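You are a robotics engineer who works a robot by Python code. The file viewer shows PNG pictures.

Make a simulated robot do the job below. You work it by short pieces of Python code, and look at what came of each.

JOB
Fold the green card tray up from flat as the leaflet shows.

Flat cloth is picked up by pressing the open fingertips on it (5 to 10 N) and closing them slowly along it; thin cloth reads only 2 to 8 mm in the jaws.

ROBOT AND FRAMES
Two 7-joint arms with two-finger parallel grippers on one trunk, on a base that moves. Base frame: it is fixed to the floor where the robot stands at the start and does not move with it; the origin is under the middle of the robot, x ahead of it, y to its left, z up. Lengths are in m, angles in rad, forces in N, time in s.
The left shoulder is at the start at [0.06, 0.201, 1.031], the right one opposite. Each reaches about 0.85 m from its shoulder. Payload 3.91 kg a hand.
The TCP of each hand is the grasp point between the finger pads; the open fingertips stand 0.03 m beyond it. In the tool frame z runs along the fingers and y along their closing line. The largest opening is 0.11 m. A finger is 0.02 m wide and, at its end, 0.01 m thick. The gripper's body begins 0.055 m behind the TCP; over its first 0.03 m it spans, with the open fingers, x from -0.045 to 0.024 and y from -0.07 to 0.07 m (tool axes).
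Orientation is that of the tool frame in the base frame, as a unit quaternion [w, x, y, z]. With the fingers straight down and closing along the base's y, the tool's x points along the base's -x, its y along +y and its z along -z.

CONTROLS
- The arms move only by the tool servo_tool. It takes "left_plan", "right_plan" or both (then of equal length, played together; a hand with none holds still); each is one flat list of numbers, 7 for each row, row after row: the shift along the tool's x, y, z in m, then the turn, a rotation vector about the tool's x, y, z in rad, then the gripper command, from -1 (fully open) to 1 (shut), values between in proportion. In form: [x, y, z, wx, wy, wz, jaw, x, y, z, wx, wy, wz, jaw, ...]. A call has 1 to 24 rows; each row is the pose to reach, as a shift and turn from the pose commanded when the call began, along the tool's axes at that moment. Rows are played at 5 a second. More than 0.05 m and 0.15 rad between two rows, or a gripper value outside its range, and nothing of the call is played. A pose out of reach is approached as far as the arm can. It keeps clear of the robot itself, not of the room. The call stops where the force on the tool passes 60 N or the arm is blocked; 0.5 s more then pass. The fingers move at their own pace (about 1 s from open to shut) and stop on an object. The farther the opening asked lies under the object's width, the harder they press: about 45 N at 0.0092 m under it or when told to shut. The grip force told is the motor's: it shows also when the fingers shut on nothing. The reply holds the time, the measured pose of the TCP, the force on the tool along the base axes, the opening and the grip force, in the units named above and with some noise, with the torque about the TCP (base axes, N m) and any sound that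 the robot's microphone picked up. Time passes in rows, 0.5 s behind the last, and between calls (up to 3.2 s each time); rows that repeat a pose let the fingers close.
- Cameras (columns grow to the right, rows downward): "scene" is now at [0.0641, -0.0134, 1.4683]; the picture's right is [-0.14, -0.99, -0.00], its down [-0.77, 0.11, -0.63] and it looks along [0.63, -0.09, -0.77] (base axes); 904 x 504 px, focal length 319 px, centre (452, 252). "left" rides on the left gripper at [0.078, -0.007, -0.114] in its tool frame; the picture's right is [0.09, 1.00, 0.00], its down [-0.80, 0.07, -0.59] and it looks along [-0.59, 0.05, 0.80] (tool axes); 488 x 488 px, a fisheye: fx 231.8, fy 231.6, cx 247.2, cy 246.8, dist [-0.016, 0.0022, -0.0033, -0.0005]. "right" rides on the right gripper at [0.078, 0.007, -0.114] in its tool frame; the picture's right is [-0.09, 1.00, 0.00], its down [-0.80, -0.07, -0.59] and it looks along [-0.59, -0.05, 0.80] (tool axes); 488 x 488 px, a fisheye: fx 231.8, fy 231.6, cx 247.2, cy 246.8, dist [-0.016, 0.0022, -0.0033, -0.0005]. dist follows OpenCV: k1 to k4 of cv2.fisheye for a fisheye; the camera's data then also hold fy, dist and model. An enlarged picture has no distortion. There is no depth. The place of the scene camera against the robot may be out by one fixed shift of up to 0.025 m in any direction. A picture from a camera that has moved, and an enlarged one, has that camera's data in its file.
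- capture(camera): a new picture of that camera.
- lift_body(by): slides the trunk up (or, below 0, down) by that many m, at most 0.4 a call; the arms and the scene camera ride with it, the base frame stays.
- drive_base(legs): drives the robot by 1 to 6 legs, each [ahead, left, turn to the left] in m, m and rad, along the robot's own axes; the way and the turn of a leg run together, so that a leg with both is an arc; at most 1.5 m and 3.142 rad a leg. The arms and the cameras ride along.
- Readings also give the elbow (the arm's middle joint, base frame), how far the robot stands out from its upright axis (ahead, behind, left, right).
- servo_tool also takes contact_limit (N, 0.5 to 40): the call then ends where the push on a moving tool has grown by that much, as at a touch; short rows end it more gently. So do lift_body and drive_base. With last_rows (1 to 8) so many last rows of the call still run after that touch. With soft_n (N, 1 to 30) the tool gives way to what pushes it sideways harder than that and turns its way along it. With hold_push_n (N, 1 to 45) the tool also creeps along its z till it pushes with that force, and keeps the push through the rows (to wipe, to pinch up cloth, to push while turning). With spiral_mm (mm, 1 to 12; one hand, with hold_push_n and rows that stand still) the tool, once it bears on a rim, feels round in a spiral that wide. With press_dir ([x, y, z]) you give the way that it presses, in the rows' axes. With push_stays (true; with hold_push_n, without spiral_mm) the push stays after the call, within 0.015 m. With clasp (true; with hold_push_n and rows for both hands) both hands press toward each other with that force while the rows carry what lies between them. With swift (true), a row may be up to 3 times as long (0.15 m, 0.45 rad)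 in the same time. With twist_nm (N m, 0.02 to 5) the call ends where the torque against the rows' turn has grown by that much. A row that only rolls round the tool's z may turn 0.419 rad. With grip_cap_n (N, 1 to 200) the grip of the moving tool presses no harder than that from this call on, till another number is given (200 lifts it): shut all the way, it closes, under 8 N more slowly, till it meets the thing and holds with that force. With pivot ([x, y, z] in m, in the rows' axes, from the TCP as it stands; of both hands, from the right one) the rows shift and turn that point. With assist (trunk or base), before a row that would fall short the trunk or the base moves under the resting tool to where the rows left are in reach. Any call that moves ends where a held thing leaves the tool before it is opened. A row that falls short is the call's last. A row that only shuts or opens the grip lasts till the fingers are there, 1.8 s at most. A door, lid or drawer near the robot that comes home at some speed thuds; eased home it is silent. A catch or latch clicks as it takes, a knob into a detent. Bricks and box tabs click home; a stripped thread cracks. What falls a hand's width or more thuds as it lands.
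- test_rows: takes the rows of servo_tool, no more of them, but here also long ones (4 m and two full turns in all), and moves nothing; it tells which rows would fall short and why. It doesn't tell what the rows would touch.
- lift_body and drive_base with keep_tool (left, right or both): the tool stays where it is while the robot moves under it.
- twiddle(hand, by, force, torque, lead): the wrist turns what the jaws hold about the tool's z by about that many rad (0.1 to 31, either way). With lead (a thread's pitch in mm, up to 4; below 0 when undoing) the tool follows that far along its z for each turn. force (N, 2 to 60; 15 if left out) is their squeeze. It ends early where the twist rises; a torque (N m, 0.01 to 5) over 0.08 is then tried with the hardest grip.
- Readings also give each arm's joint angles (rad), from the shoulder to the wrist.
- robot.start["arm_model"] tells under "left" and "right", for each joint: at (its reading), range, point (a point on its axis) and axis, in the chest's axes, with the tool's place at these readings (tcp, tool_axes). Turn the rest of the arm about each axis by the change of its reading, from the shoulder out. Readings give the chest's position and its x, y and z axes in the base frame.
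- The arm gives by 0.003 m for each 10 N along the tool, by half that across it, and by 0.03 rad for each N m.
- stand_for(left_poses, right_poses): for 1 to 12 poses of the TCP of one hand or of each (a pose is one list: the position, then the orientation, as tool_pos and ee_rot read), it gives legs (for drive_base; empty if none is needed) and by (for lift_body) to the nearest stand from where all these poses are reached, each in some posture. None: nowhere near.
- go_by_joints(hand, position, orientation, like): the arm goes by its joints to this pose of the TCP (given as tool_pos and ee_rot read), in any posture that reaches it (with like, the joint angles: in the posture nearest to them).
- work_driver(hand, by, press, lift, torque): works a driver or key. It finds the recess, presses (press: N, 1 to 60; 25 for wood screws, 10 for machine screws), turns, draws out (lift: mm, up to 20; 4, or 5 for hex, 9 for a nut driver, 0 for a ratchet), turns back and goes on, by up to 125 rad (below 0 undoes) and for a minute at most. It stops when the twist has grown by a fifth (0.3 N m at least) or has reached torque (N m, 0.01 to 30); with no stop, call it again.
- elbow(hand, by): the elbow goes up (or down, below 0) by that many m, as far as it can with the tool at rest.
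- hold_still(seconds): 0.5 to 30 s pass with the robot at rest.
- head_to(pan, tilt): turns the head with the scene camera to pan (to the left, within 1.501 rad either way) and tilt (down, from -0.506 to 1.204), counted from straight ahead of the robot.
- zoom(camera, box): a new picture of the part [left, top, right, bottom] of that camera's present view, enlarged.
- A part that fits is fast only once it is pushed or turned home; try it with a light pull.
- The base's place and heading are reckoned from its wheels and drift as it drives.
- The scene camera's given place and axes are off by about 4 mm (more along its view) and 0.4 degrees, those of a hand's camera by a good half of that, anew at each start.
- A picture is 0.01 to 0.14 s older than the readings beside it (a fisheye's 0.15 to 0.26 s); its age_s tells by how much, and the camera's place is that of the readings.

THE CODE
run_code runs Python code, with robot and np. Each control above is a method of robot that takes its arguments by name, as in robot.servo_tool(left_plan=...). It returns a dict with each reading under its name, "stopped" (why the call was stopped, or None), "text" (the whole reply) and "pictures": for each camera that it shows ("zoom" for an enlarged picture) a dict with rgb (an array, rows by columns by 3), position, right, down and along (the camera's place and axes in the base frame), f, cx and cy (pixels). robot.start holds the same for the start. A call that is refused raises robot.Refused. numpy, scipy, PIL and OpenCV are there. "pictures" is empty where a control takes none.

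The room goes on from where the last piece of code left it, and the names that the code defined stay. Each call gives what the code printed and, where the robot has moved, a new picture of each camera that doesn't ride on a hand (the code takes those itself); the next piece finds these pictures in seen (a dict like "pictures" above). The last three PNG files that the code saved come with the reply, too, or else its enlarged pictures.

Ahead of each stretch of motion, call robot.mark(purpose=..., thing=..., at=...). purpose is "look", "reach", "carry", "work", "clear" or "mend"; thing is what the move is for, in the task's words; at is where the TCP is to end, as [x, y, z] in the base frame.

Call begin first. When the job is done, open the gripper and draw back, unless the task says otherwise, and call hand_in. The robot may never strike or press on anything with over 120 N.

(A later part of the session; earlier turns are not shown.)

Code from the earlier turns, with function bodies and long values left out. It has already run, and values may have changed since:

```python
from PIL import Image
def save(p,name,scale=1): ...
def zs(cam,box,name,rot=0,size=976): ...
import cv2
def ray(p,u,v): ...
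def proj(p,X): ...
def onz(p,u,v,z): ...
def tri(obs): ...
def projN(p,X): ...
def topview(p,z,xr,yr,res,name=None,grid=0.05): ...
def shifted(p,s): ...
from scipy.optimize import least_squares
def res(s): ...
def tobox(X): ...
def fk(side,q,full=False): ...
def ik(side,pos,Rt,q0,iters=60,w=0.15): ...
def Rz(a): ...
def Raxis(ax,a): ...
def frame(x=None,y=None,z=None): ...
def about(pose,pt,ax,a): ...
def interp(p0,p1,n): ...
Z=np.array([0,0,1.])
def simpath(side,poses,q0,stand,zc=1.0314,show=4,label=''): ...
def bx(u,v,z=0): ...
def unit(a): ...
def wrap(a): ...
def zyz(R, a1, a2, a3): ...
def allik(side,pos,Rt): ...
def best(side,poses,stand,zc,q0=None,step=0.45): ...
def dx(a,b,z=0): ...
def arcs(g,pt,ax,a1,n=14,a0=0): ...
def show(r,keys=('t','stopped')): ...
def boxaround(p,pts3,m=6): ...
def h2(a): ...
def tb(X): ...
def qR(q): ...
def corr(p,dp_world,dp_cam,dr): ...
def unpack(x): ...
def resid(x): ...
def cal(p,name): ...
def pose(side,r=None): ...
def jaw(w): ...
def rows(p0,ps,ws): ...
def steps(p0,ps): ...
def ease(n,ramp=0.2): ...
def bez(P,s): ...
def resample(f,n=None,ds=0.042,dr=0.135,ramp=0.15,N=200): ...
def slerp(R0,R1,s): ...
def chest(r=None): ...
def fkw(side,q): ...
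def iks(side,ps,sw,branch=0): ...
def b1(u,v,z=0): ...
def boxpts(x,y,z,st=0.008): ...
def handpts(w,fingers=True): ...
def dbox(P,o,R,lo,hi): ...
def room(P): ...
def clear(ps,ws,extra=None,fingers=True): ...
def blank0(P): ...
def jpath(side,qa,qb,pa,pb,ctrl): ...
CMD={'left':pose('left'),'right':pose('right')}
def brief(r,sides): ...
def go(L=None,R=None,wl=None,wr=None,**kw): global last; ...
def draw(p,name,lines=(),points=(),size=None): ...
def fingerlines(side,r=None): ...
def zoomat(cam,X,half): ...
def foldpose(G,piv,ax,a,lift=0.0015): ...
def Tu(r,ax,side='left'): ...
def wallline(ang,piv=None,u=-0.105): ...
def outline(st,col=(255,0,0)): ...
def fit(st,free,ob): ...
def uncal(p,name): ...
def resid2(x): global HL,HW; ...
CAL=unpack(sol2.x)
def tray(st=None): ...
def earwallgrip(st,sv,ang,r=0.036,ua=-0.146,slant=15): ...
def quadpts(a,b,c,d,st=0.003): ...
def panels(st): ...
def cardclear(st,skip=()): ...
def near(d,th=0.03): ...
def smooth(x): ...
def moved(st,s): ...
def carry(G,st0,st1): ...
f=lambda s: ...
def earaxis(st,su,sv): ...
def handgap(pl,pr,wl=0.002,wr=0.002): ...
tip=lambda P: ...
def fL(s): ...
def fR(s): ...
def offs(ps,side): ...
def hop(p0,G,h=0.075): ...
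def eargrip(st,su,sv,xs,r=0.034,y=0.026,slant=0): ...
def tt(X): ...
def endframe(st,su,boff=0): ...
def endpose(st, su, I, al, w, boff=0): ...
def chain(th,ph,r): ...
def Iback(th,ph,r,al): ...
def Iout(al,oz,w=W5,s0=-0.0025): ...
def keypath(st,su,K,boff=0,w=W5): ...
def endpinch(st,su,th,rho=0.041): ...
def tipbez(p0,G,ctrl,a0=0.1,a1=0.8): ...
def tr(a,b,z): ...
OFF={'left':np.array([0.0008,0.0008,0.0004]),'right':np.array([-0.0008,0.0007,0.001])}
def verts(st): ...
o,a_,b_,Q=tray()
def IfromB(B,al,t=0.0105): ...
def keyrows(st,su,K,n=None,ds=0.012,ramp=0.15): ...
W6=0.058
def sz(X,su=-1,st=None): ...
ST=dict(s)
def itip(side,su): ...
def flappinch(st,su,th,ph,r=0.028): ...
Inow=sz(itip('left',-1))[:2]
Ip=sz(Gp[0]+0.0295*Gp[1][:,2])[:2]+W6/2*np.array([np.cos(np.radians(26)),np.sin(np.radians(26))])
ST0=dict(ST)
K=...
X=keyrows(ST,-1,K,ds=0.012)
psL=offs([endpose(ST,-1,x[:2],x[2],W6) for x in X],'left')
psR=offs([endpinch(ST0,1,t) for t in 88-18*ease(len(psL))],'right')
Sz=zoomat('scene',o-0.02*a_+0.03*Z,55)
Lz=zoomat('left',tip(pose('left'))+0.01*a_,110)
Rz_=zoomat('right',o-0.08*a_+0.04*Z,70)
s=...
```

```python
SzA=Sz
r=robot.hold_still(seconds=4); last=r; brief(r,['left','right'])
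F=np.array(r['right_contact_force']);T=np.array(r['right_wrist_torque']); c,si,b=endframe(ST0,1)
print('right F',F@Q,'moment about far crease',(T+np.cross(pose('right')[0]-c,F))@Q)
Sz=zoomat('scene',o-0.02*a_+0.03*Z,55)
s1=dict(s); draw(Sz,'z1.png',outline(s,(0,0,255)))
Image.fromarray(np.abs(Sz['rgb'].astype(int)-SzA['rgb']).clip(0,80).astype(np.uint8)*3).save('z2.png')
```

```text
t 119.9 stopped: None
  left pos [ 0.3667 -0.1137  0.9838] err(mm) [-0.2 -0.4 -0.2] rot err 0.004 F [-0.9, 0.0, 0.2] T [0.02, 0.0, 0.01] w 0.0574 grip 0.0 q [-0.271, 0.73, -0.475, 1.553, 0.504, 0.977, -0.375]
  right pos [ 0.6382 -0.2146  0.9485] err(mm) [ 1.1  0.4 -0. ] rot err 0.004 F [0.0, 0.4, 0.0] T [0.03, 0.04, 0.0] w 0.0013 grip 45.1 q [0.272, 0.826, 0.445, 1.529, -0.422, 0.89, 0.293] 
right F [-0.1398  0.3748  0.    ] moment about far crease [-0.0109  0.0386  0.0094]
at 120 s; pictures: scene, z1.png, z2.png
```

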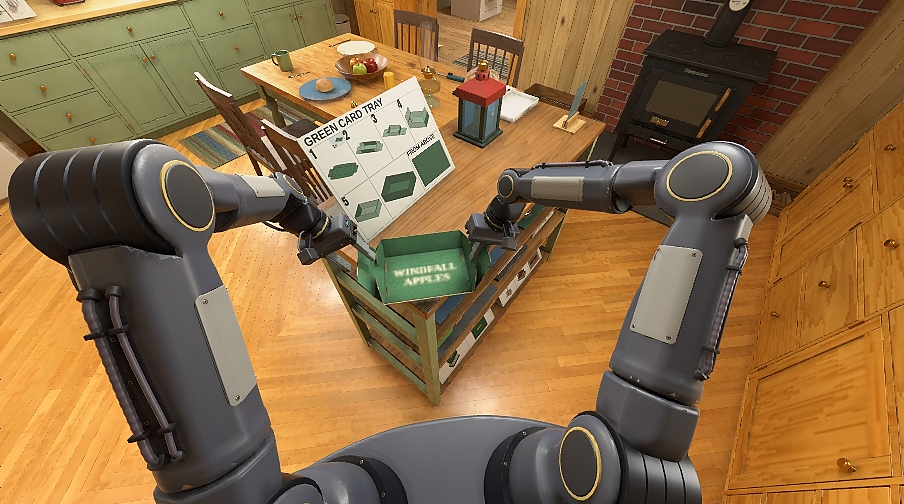

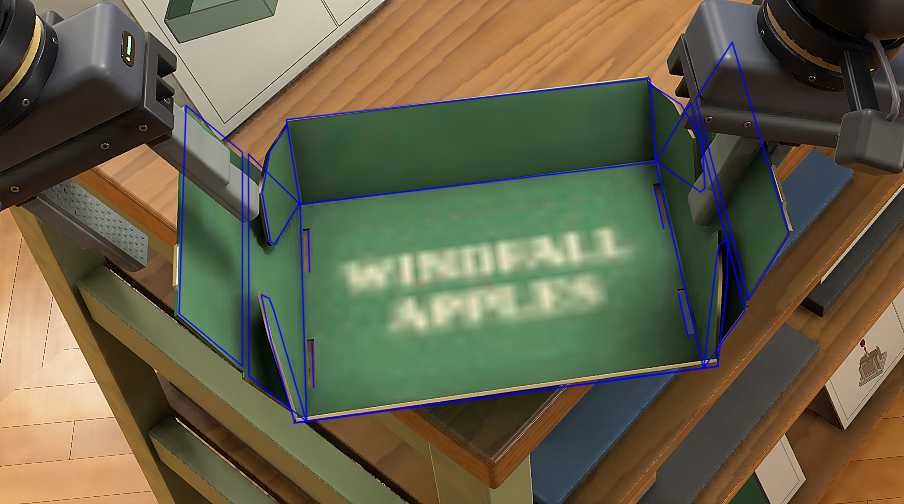

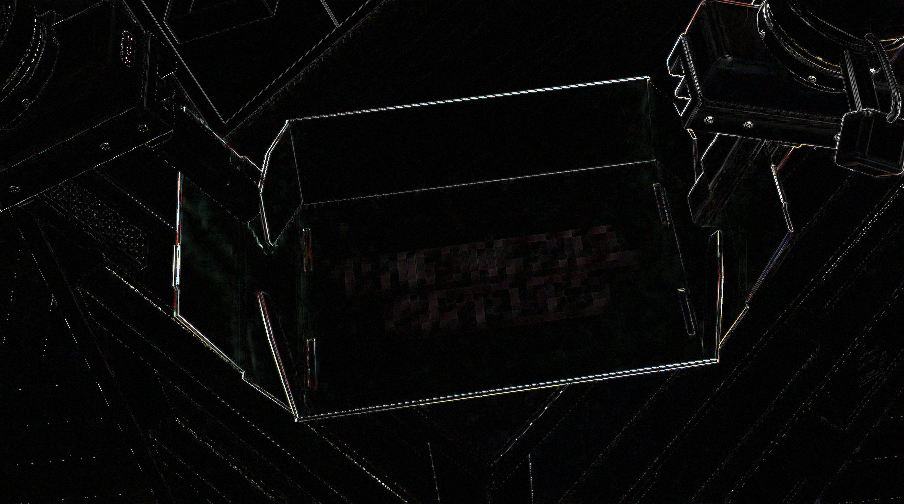

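```python
def shift(A,B,box):
    x0,y0,x1,y1=box; a=A['rgb'][y0:y1,x0:x1].astype(float).mean(2); b=B['rgb'][y0:y1,x0:x1].astype(float).mean(2)
    a=cv2.GaussianBlur(a,(0,0),1.5); b=cv2.GaussianBlur(b,(0,0),1.5); gy,gx=np.gradient((a+b)/2); J=np.c_[gx.ravel(),gy.ravel()]
    return np.linalg.solve(J.T@J+1e-2*np.trace(J.T@J)*np.eye(2),-J.T@(b-a).ravel())
for nm,bxx in dict(farwall=(400,80,600,115),farcrease=(400,160,600,200),nearwall=(400,370,600,412),text=(350,220,620,330),flapN=(168,230,190,310),earNR=(255,300,285,360),leaf=(200,0,350,100),table=(440,430,540,500)).items(): print(nm,shift(SzA,Sz,bxx))
```

```text
farwall [ 0.3831 -0.6492]
farcrease [-0.4126 -0.4617]
nearwall [ 0.3249 -0.5154]
text [-0.7148 -0.3824]
flapN [-1.3624  0.3068]
earNR [-1.1168  0.3466]
leaf [0.127  0.0053]
table [ 0.0852 -0.0165]
at 120 s; pictures: none, as the robot has not moved
```

```python
ST=dict(s); ST.update(x=0.5152,y=-0.1698,yaw=-20.55); o,a_,b_,Q=tray()
Gp=flappinch(ST,-1,67,0,r=0.026); p0=CMD['left']
ps=offs([(p0[0]-OFF['left']+(Gp[0]-p0[0]+OFF['left'])*x,slerp(p0[1],Gp[1],x)) for x in (0.5,1,1,1)],'left')
robot.mark(purpose='reach',thing='left end flap',at=[float(x) for x in Gp[0]])
r=go(L=ps,wl=0)
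if r['left_width']>0.004: r=go(L=ps[-1:],wl=0)
assert 0.0002<r['left_width']<0.004
e=ease(7,0.3); SHB=0.03
psL=offs([(lambda P:(P[0]+SHB*x*b_,P[1]))(flappinch(ST,-1,67+21*x,0,r=0.026)) for x in e],'left')
psR=offs([(lambda P:(P[0]+SHB*x*b_,P[1]))(endpinch(ST0,1,70-17*x)) for x in e],'right')
robot.mark(purpose='work',thing='hold the left end wall upright, with the tray farther on the table',at=[float(x) for x in psL[-1][0]])
r=go(L=psL,R=psR,wl=0,wr=0,contact_limit=10)
ST['x']+=SHB*b_[0]; ST['y']+=SHB*b_[1]; o,a_,b_,Q=tray()
ST.update(nN=88,sN=0,eNL=90,eNR=90,nF=53,eFL=73,eFR=73)
Sz=zoomat('scene',o+0.03*Z,55); draw(Sz,'z1.png',outline(ST,(0,0,255)))
Lz=zoomat('left',o+0.05*a_+0.03*Z,80); draw(Lz,'z2.png',outline(ST,(0,0,255)))
Rz_=zoomat('right',o+0.09*a_+0.03*Z,110); draw(Rz_,'z3.png',outline(ST,(0,0,255)))
```

```text
t 121.2 stopped: None
  left pos [ 0.3763 -0.1146  0.9858] err(mm) [ 0.8  2.3 -0.7] rot err 0.002 F [0.0, -0.5, -0.3] T [-0.08, 0.04, 0.1] w 0.0007 grip 45.1 q [-0.328, 0.737, -0.499, 1.553, 0.468, 0.962, -0.312] 
  >> left joints allow a turn about the tool's z of: [3.665, -3.665]
t 123.8 stopped: None
  left pos [ 0.4237 -0.1036  0.9955] err(mm) [-0.2 -0.7 -0.3] rot err 0.005 F [0.2, 1.0, -0.4] T [-0.01, -0.01, 0.28] w 0.0007 grip 44.8 q [-0.618, 0.916, -0.675, 1.363, 0.234, 1.044, 0.054]
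  right pos [ 0.6655 -0.1937  0.937 ] err(mm) [ 0.8 -0.4 -1.4] rot err 0.009 F [-0.5, -1.5, -0.5] T [0.1, -0.06, 0.05] w 0.0013 grip 45.0 q [0.497, 0.977, 0.611, 1.361, -0.244, 0.963, 0.009] 
  >> left joints allow a turn about the tool's z of: [3.665, -3.491] | right joints allow a turn about the tool's z of: [3.665, -3.491]
at 124 s; pictures: scene, z1.png, z2.png, z3.png
```

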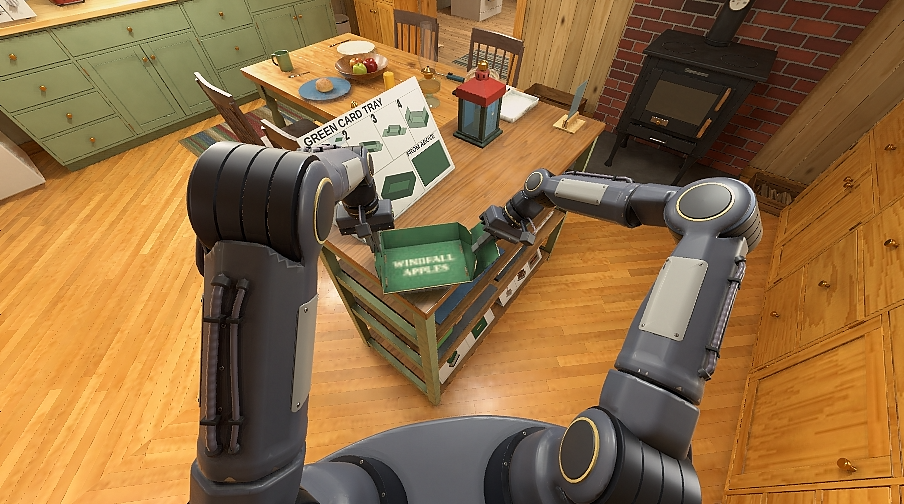

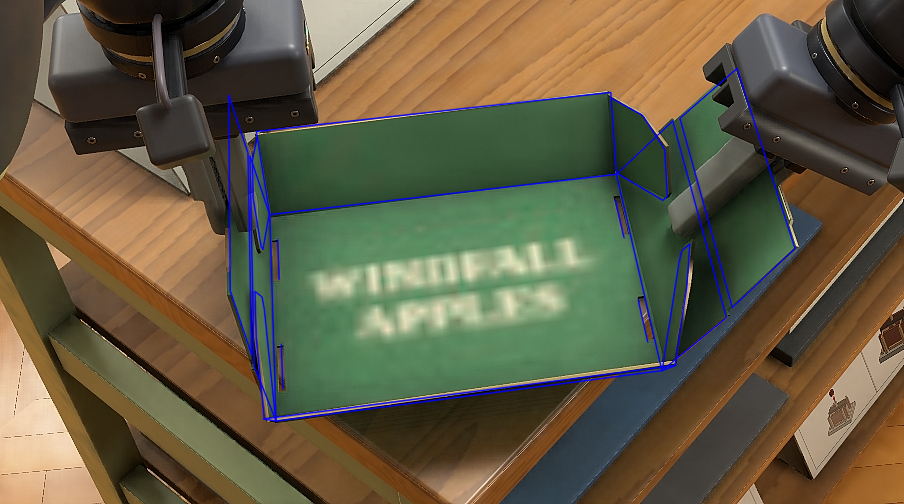

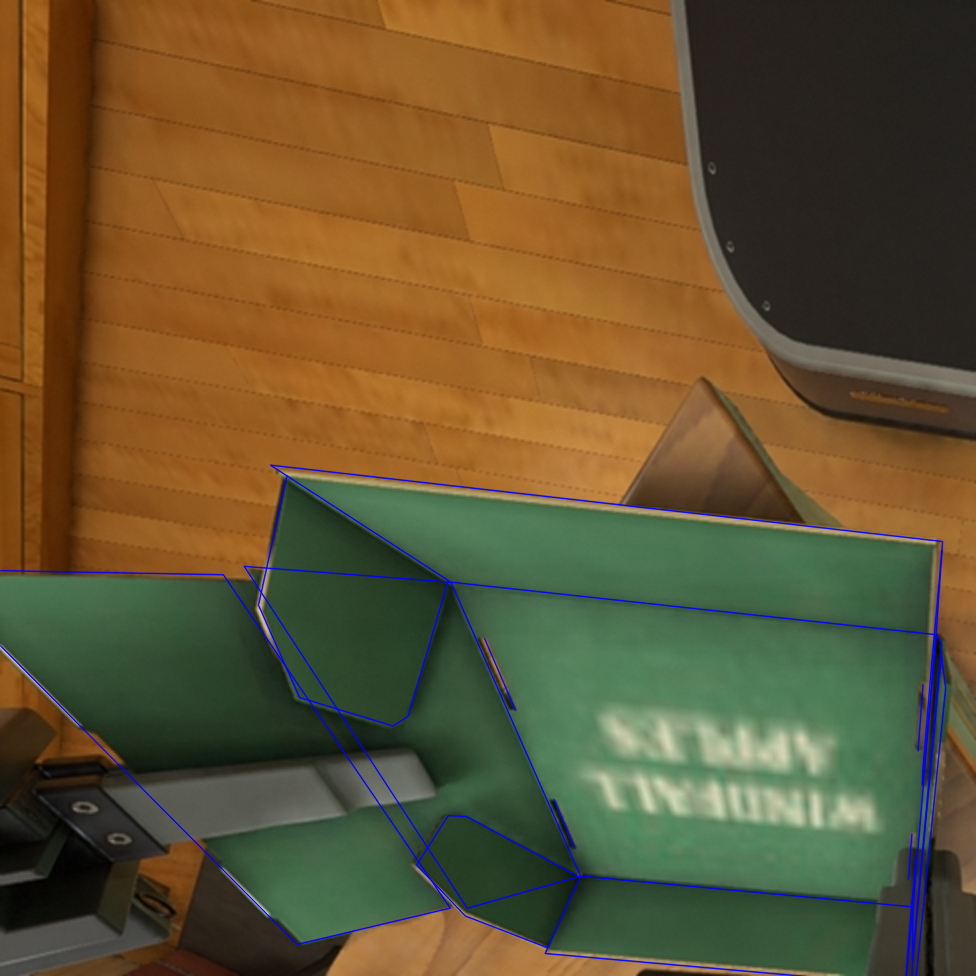

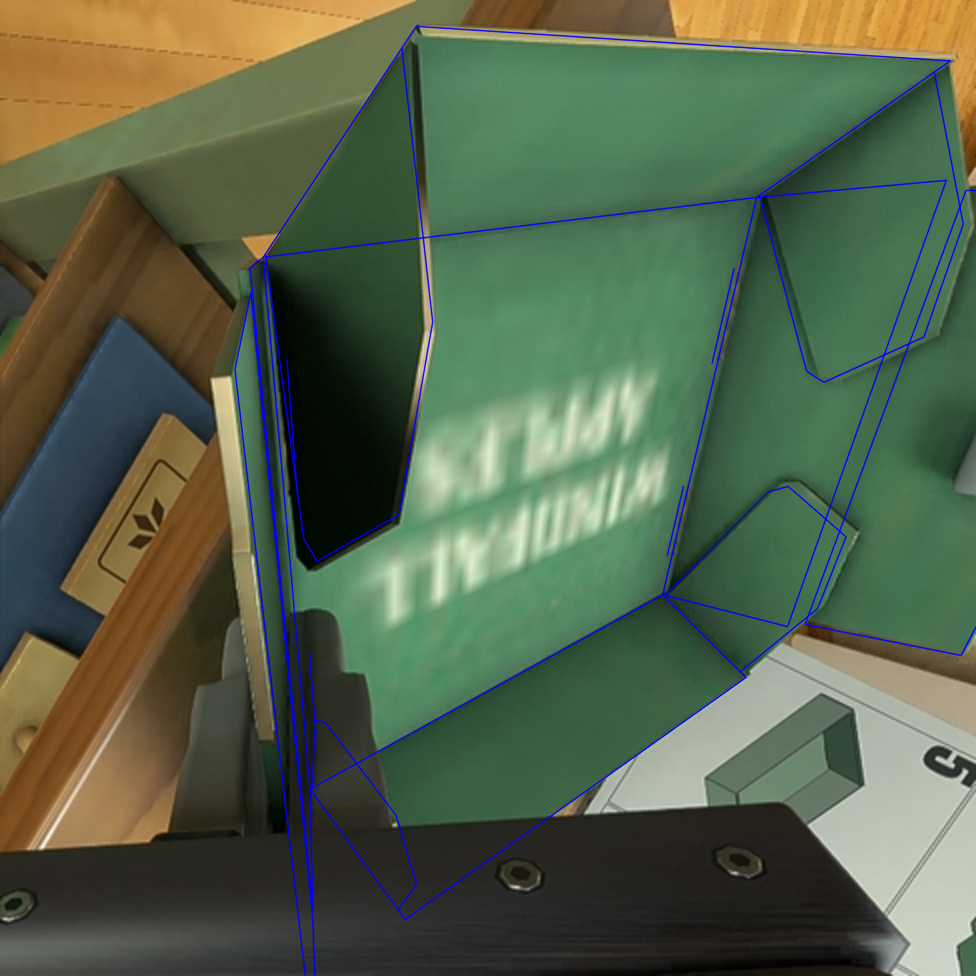

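```python
ST.update(wR=59.5,wL=60,eFR=72,eFL=72)
def presspose(st,s,z,boff=0):
    c,si,b=endframe(st,1,boff); return (c+s*si+(z+0.0295)*Z,frame(x=-si,z=-Z))
GP=presspose(ST,-0.0195,0.070); GP=offs([GP],'right')[0]
pr0=CMD['right']; t0=tip(pr0); e0=-pr0[1][:,2]
c,si,b=endframe(ST,1)
ctrl=[t0+0.10*e0,t0+0.13*e0+0.04*Z,c-0.035*si+0.14*Z,c-0.0195*si+0.11*Z]
def fR(s):
    R=slerp(pr0[1],GP[1],smooth((s-0.16)/0.72)); return (bez([t0,*ctrl,tip(GP)],s)-0.03*R[:,2],R)
psR,S=resample(fR,ds=0.02); ws=[0.03 if x<0.55 else 0.098 for x in S]
sF=dict(ST); worst=[]
for nF in (43,53):
    sF['nF']=nF; cc=cardclear(sF); worst.append(np.round([min(cc(handpts(w)@R.T+p).values()) for (p,R),w in zip(psR,ws)],3))
print(len(psR),steps(pr0,psR),worst,min(handgap(CMD['left'],p,0.002,0.098) for p in psR))
print(robot.test_rows(right_plan=rows(pr0,psR,ws))['text'])
```

```text
20 (np.float64(0.02022326711224403), 0.13654230451473015) [array([0.001, 0.001, 0.001, 0.   , 0.011, 0.031, 0.041, 0.047, 0.05 ,
       0.052, 0.053, 0.053, 0.045, 0.044, 0.045, 0.047, 0.047, 0.031,
       0.019, 0.011]), array([0.015, 0.014, 0.013, 0.011, 0.012, 0.027, 0.036, 0.04 , 0.042,
       0.042, 0.042, 0.041, 0.034, 0.032, 0.03 , 0.029, 0.032, 0.03 ,
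       0.019, 0.011])] 0.11833609412213399
every row is in reach
at 124 s; pictures: scene
```

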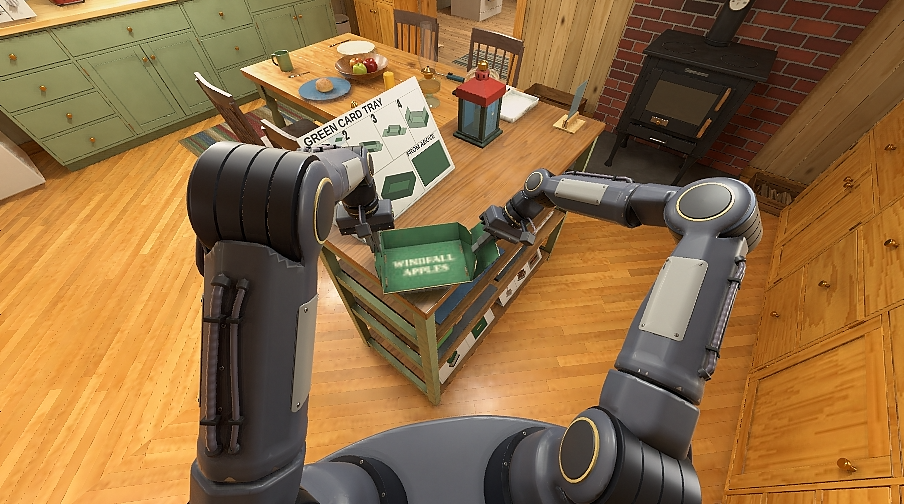

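```python
ws=[0.04 if x<0.55 else 0.098 for x in S]
robot.mark(purpose='reach',thing='the two right ears, to draw the long walls upright',at=[float(x) for x in GP[0]])
r=go(R=[pr0]+psR,wr=[0.04]+ws)
ST['nF']=48
Sz=zoomat('scene',o+0.03*Z,55); draw(Sz,'z1.png',outline(ST,(0,0,255))+fingerlines('right'))
Lz=zoomat('left',o+0.1*a_+0.04*Z,55); draw(Lz,'z2.png',outline(ST,(0,0,255))+fingerlines('right'))
Rz_=zoomat('right',tip(pose('right')),120); draw(Rz_,'z3.png',outline(ST,(0,0,255))+fingerlines('right'))
```

```text
t 129.1 stopped: None
  right pos [ 0.6416 -0.1852  0.9815] err(mm) [ 0.1 -0.5 -0.6] rot err 0.005 F [0.7, 0.1, 0.7] T [0.03, 0.01, 0.03] w 0.0975 grip 0.0 q [0.187, 0.932, 0.658, 1.354, -0.909, 1.258, -0.899] 
  >> right joints allow a turn about the tool's z of: [5.061, -2.269]
at 129 s; pictures: scene, z1.png, z2.png, z3.png
```

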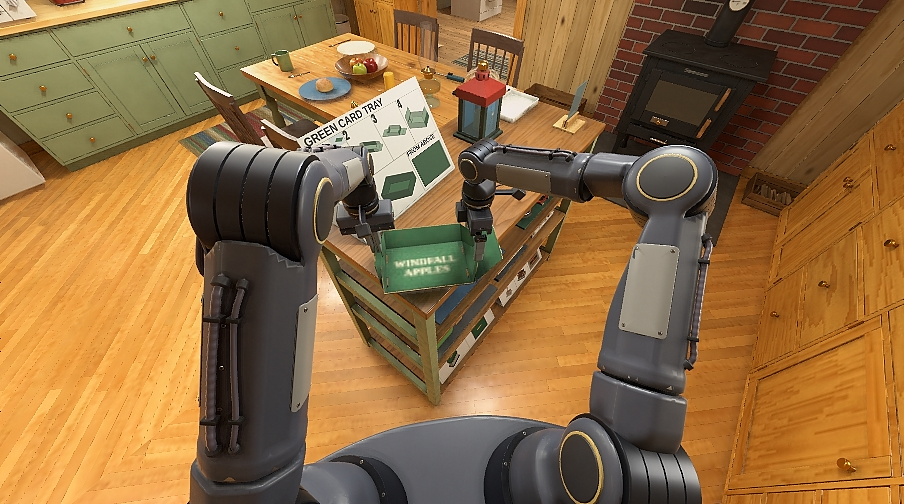

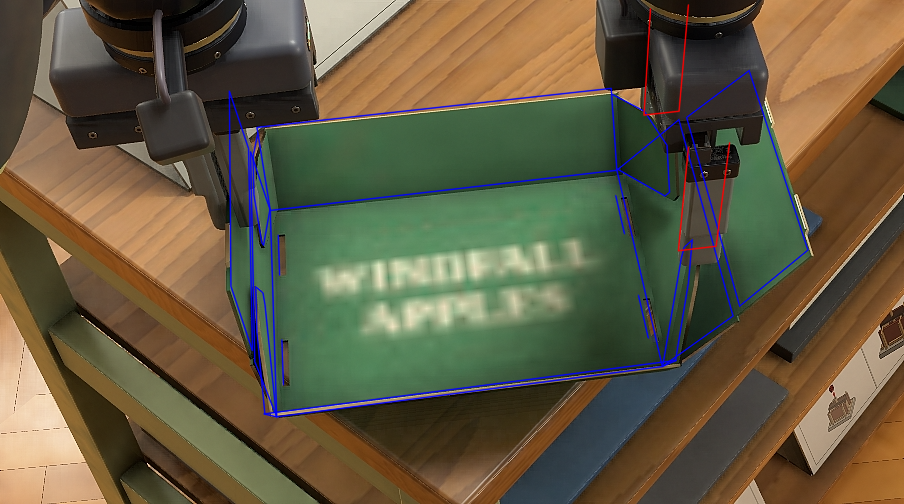

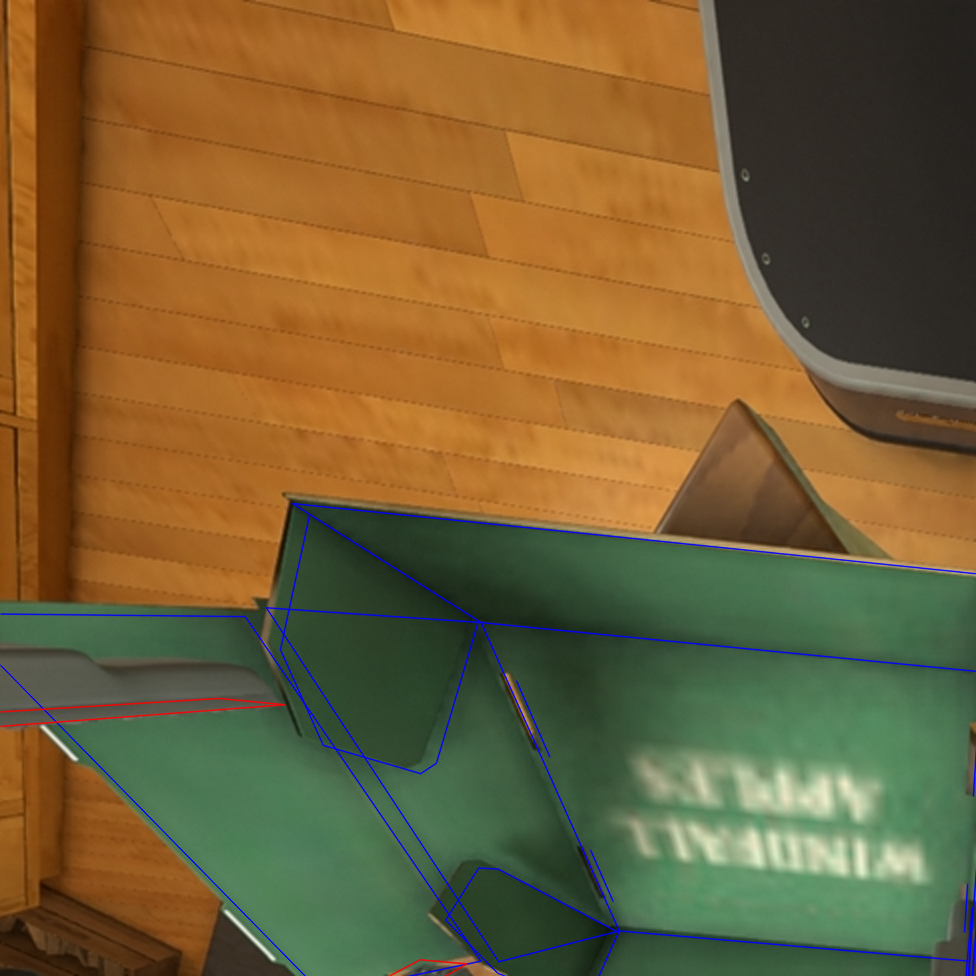

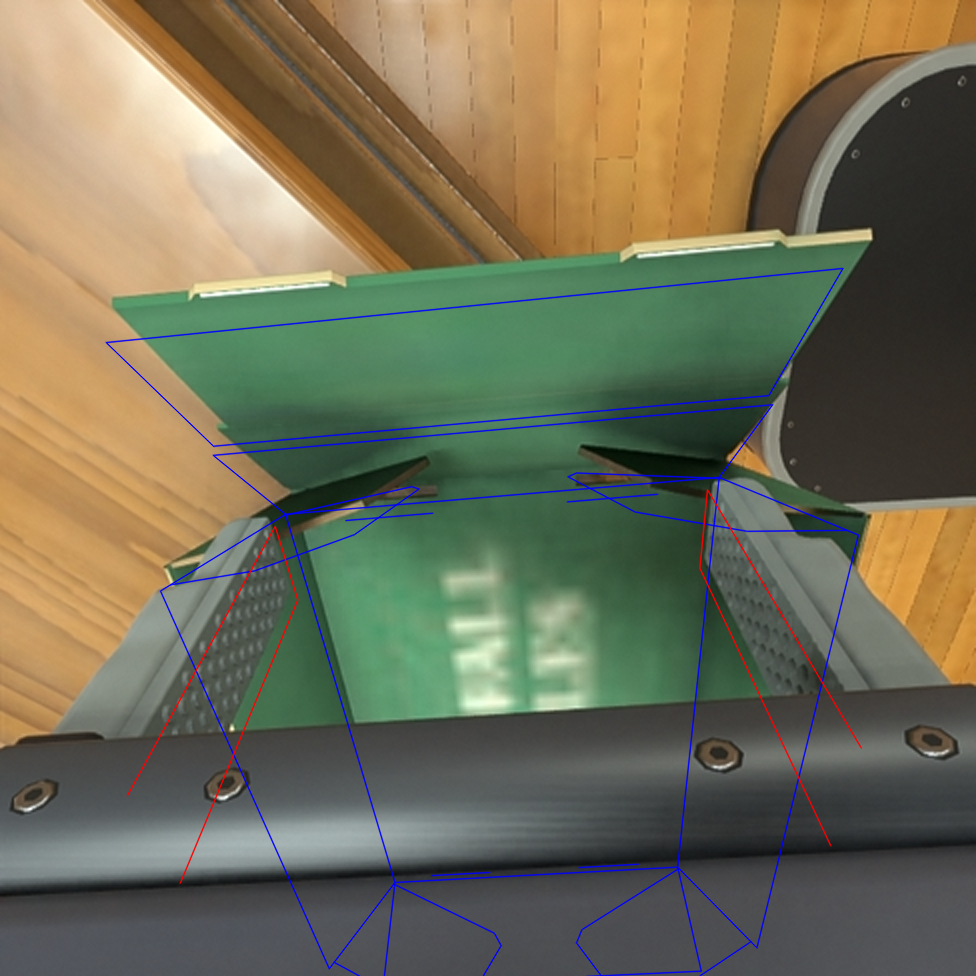

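```python
Rraw=uncal(Rz_,'right'); pr=pose('right'); w=last['right_width']
def rs(x):
    c=corr(Rraw,np.zeros(3),CAL['rc']+x,CAL['rr']); o_=[]
    for sgn,px in ((-1,(275,516)),(1,(714,478))): o_+=list(proj(c,pr[0]+pr[1]@np.array([0.0095,sgn*(w/2+0.0012),0.0285]))-h2(px))
    return np.r_[o_,x/0.002]
so=least_squares(rs,np.zeros(3),x_scale=0.001); print(so.x,so.fun); CAL['rc']=CAL['rc']+so.x; Rz_=cal(Rraw,'right')
ST=fit(ST,['x','y','yaw','wR','wL','eFR','eFL','nF'],[(Sz,dict(wNR=(268,413),wFR=(679,364),wNL=(263,130),wFL=(613,94),sFR0=(653,337),sFR1=(646,297),sNR0=(287,384),sNR1=(285,341),sNL1=(283,275),sNL0=(281,235),fFR=(813,253))),(Lz,dict(wFR=(287,495),bFR=(475,617),bFL=(613,930),eFR3=(300,736),eFL3=(430,913),sFR0=(507,674),sFR1=(536,748))),(Rz_,dict(fFL=(115,305),fFR=(870,238),wFL=(168,566),wFR=(866,515),eFL4=(427,458),eFR4=(581,446)))])
o,a_,b_,Q=tray(); V=verts(ST)
for k in ('eFL2','eFL3','eFR2','eFR3'): print(k,sz(V[k],1))
print('tip',sz(tip(pr),1))
draw(Rz_,'z3.png',outline(ST,(0,0,255))+fingerlines('right'))
```

```text
[-0.0007  0.0037 -0.0017] [-0.5046  0.1192  0.4086  0.3005 -0.3625  1.8719 -0.8579]
{'x': 0.5276, 'y': -0.1439, 'yaw': -20.9094, 'wR': 59.5051, 'wL': 60.8412, 'eFR': 69.4388, 'eFL': 69.7201, 'nF': 48.0086} rms mm 1.05 [-0.3  0.6  0.7 -0.7 -0.6 -1.4  2.2 -2.4 -0.3  1.7 -1.8 -0.1  0.1  0.6
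  0.5 -0.7  0.5  0.2  1.  -0.  -0.1 -0.1 -2.2 -0.7 -1.  -0.7 -0.4 -1.8
  0.9 -0.9  0.9 -0.1  0.6  0.2  2.9  1.6  1.1  0.4 -1.9 -0.3  0.5  0.7
  0.1 -0.  -0.2 -0.5 -0.3 -0.5]
eFL2 [-0.0133  0.0589  0.0614]
eFL3 [-0.022   0.0581  0.0341]
eFR2 [-0.0135  0.0591 -0.0628]
eFR3 [-0.0223  0.0589 -0.0356]
tip [-0.0161  0.0699  0.0022]
at 129 s; pictures: z3.png
```

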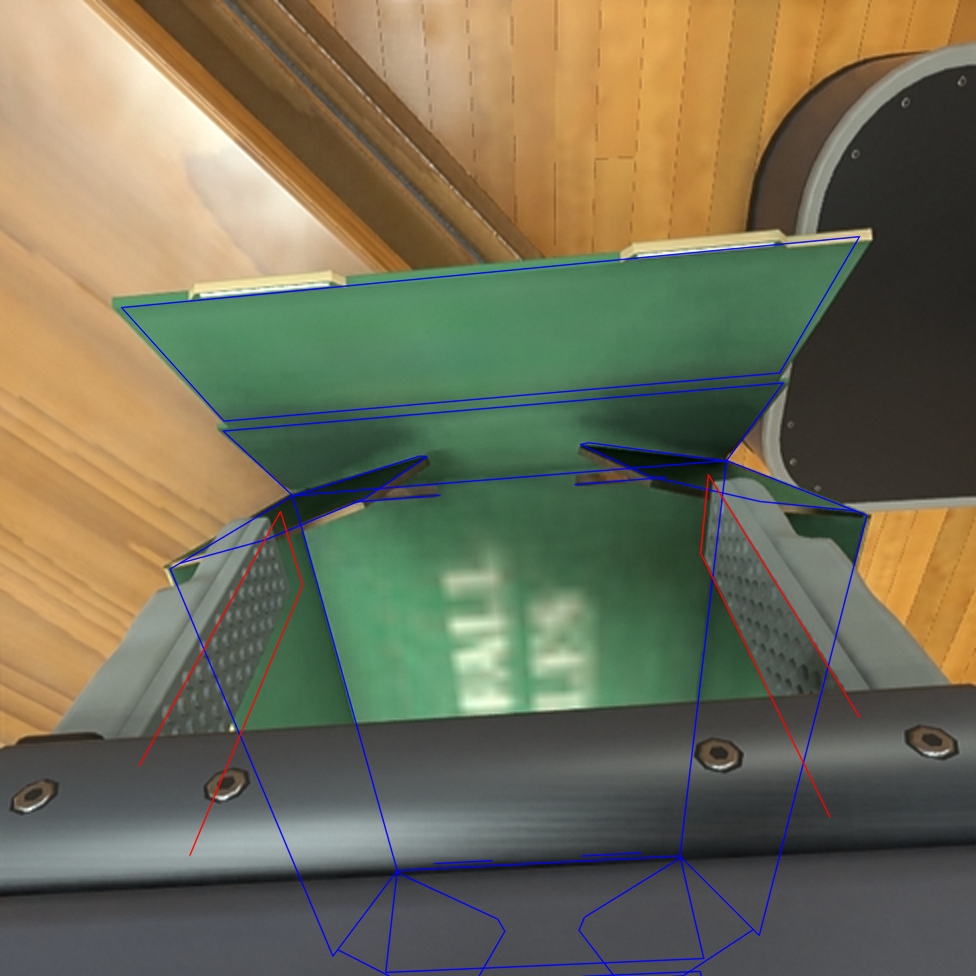

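```python
OFF['right']=np.array([0,0.0004,0.0005])
ps=offs([presspose(ST,s_,z_) for s_,z_ in ((-0.019,0.065),(-0.0205,0.060),(-0.0205,0.0578),(-0.0195,0.0575),(-0.015,0.0578),(-0.009,0.0582),(-0.004,0.0584),(-0.002,0.0584),(-0.002,0.0584))],'right')
robot.mark(purpose='work',thing='press on the two right ears and swing them in square',at=[float(x) for x in ps[-1][0]])
r=go(R=ps,wr=0.098,contact_limit=12); print(r['left_contact_force'])
ST.update(eFR=90,eFL=90)
Sz=zoomat('scene',o+0.03*Z,55); draw(Sz,'z1.png',outline(ST,(0,0,255))+fingerlines('right'))
Lz=zoomat('left',o+0.1*a_+0.03*Z,55); draw(Lz,'z2.png',outline(ST,(0,0,255))+fingerlines('right'))
Rz_=zoomat('right',tip(pose('right')),110); draw(Rz_,'z3.png',outline(ST,(0,0,255))+fingerlines('right'))
```

```text
t 131.4 stopped: None
  right pos [ 0.628  -0.1806  0.9727] err(mm) [0.4 1.1 2.7] rot err 0.009 F [1.8, 2.9, 8.6] T [-0.31, 0.14, 0.03] w 0.0973 grip 0.1 q [0.169, 0.965, 0.667, 1.349, -0.927, 1.258, -0.864] 
  >> right joints allow a turn about the tool's z of: [5.061, -2.269]
[0.5, -0.3, 0.5]
at 131 s; pictures: scene, z1.png, z2.png, z3.png
```

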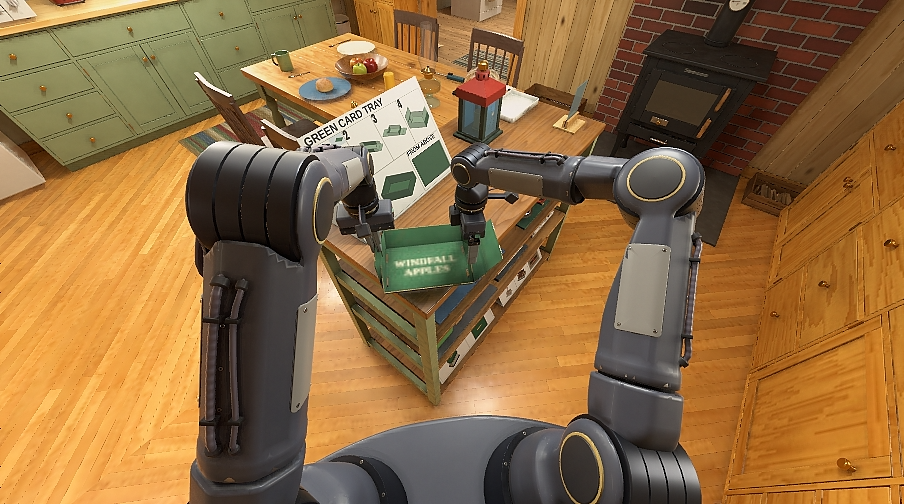

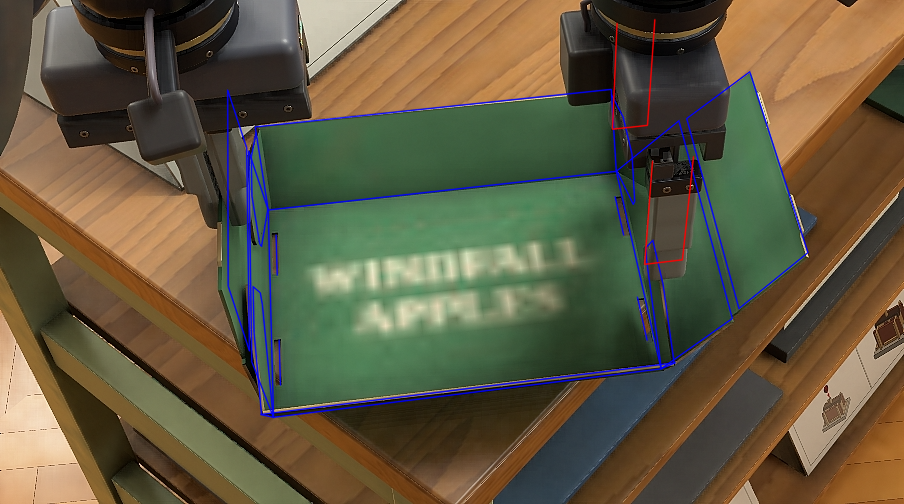

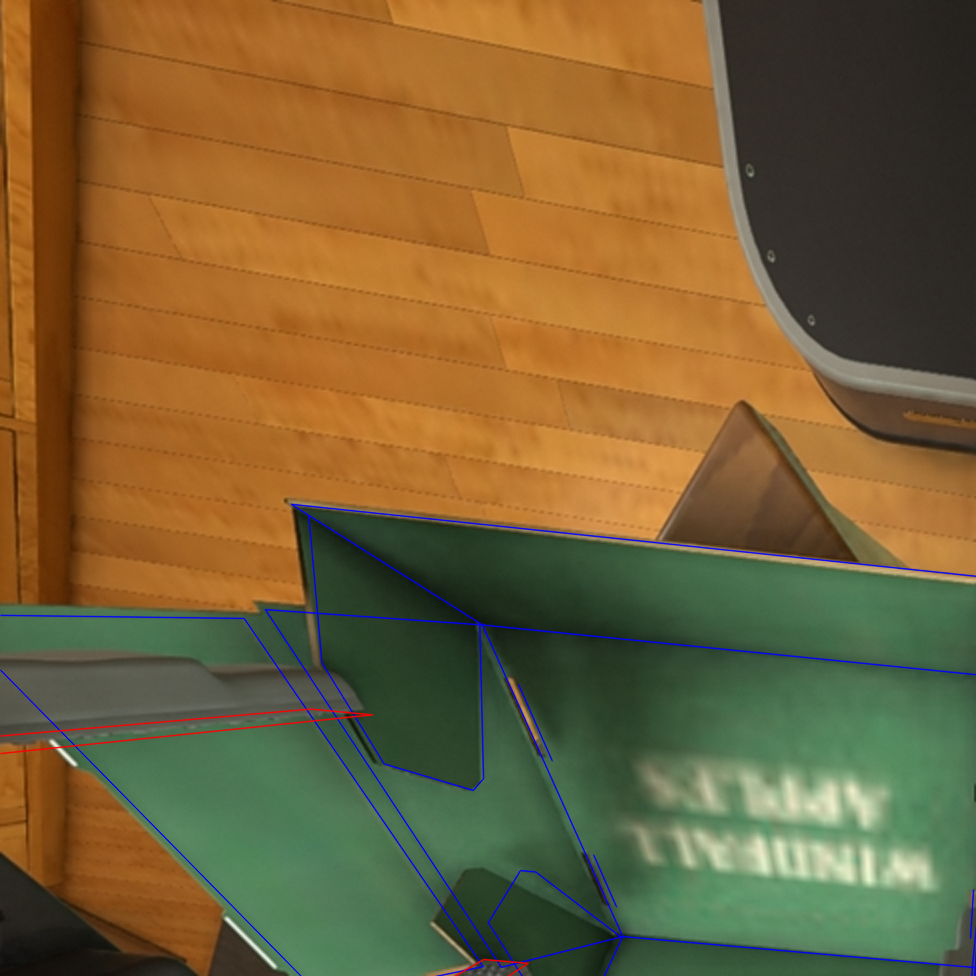

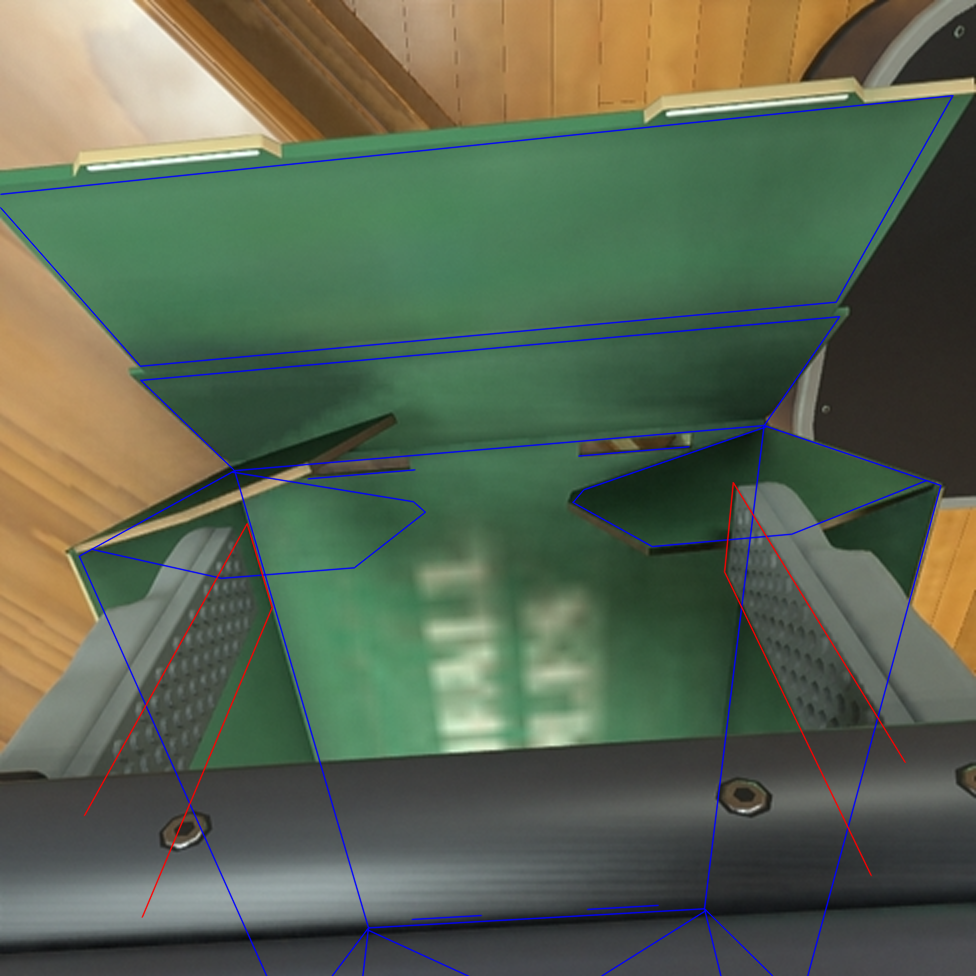

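```python
def twotips(st,Lp,Rp):
    c,si,b=endframe(st,1); W=lambda p:c+p[0]*si+p[1]*b+p[2]*Z; A,B=W(Lp),W(Rp); y=unit(A-B); R=frame(y=y,z=-Z-y*(-Z@y))
    if R[:,0]@si>0: R=frame(y=-y,z=R[:,2])
    return (0.5*(A+B)-0.0295*R[:,2],R),np.linalg.norm(A-B)-0.011
T=[((-0.008,0.0545,0.0615),(-0.002,-0.0545,0.0592)),((-0.016,0.0537,0.0618),(-0.002,-0.0537,0.0596)),((-0.019,0.0535,0.060),(-0.002,-0.0535,0.0598)),((-0.019,0.0535,0.057),(-0.002,-0.0535,0.0596))]
ps=[twotips(ST,*t)[0] for t in T]; ws=[0.098]*4
for tw,sl,dz in ((63,-0.018,0.0024),(66,-0.016,0.002),(69,-0.013,0.0015),(72,-0.010,0.001),(75,-0.007,0.0006),(78,-0.004,0.0003),(81,-0.002,0),(84,-0.001,0),(87,0,0),(90,0,0)):
    t=np.radians(tw); bc=0.0725+0.0455*np.cos(t)-0.044*np.sin(t)-0.0028; zc=0.0455*np.sin(t)+0.044*np.cos(t)-0.0018
    P,w=twotips(ST,(sl,bc,zc-dz),(max(sl,-0.002),-bc,zc)); ps.append(P); ws.append(w)
ps+=[ps[-1]]*2; ws+=[ws[-1]]*2
ps=offs(ps,'right'); print(np.round(ws,4),steps(CMD['right'],ps))
robot.mark(purpose='work',thing='draw both long walls upright by their right ears',at=[float(x) for x in ps[-1][0]])
r=go(R=ps,wr=ws,contact_limit=22); print(r['left_contact_force'],r['left_wrist_torque'],r['left_tool_pos'],CMD['left'][0])
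s=dict(ST); s.update(wL=90,wR=90)
Sz=zoomat('scene',o+0.03*Z,55); draw(Sz,'z1.png',outline(s,(0,0,255))+fingerlines('right')+fingerlines('left'))
Lz=zoomat('left',o+0.03*a_+0.03*Z,110); draw(Lz,'z2.png',outline(s,(0,0,255)))
Rz_=zoomat('right',tip(pose('right')),110); draw(Rz_,'z3.png',outline(s,(0,0,255))+fingerlines('right'))
```

```text
[0.098  0.098  0.098  0.098  0.0926 0.0861 0.0795 0.0732 0.0671 0.0613
 0.0557 0.0504 0.0453 0.0404 0.0404 0.0404] (np.float64(0.003972293429666949), 0.07463638136438026)
t 134.8 stopped: None
  right pos [ 0.6263 -0.1826  0.9574] err(mm) [ 0.6 -1.6  2.1] rot err 0.004 F [-1.0, -3.1, 4.9] T [0.01, 0.0, 0.03] w 0.0404 grip 0.0 q [0.164, 0.981, 0.639, 1.37, -0.939, 1.213, -0.841] 
  >> right joints allow a turn about the tool's z of: [5.061, -2.269]
[0.1, 2.4, 0.3] [-0.02, 0.0, 0.32] [0.4246, -0.1045, 0.9967] [ 0.4239 -0.1029  0.9958]
at 135 s; pictures: scene, z1.png, z2.png, z3.png
```

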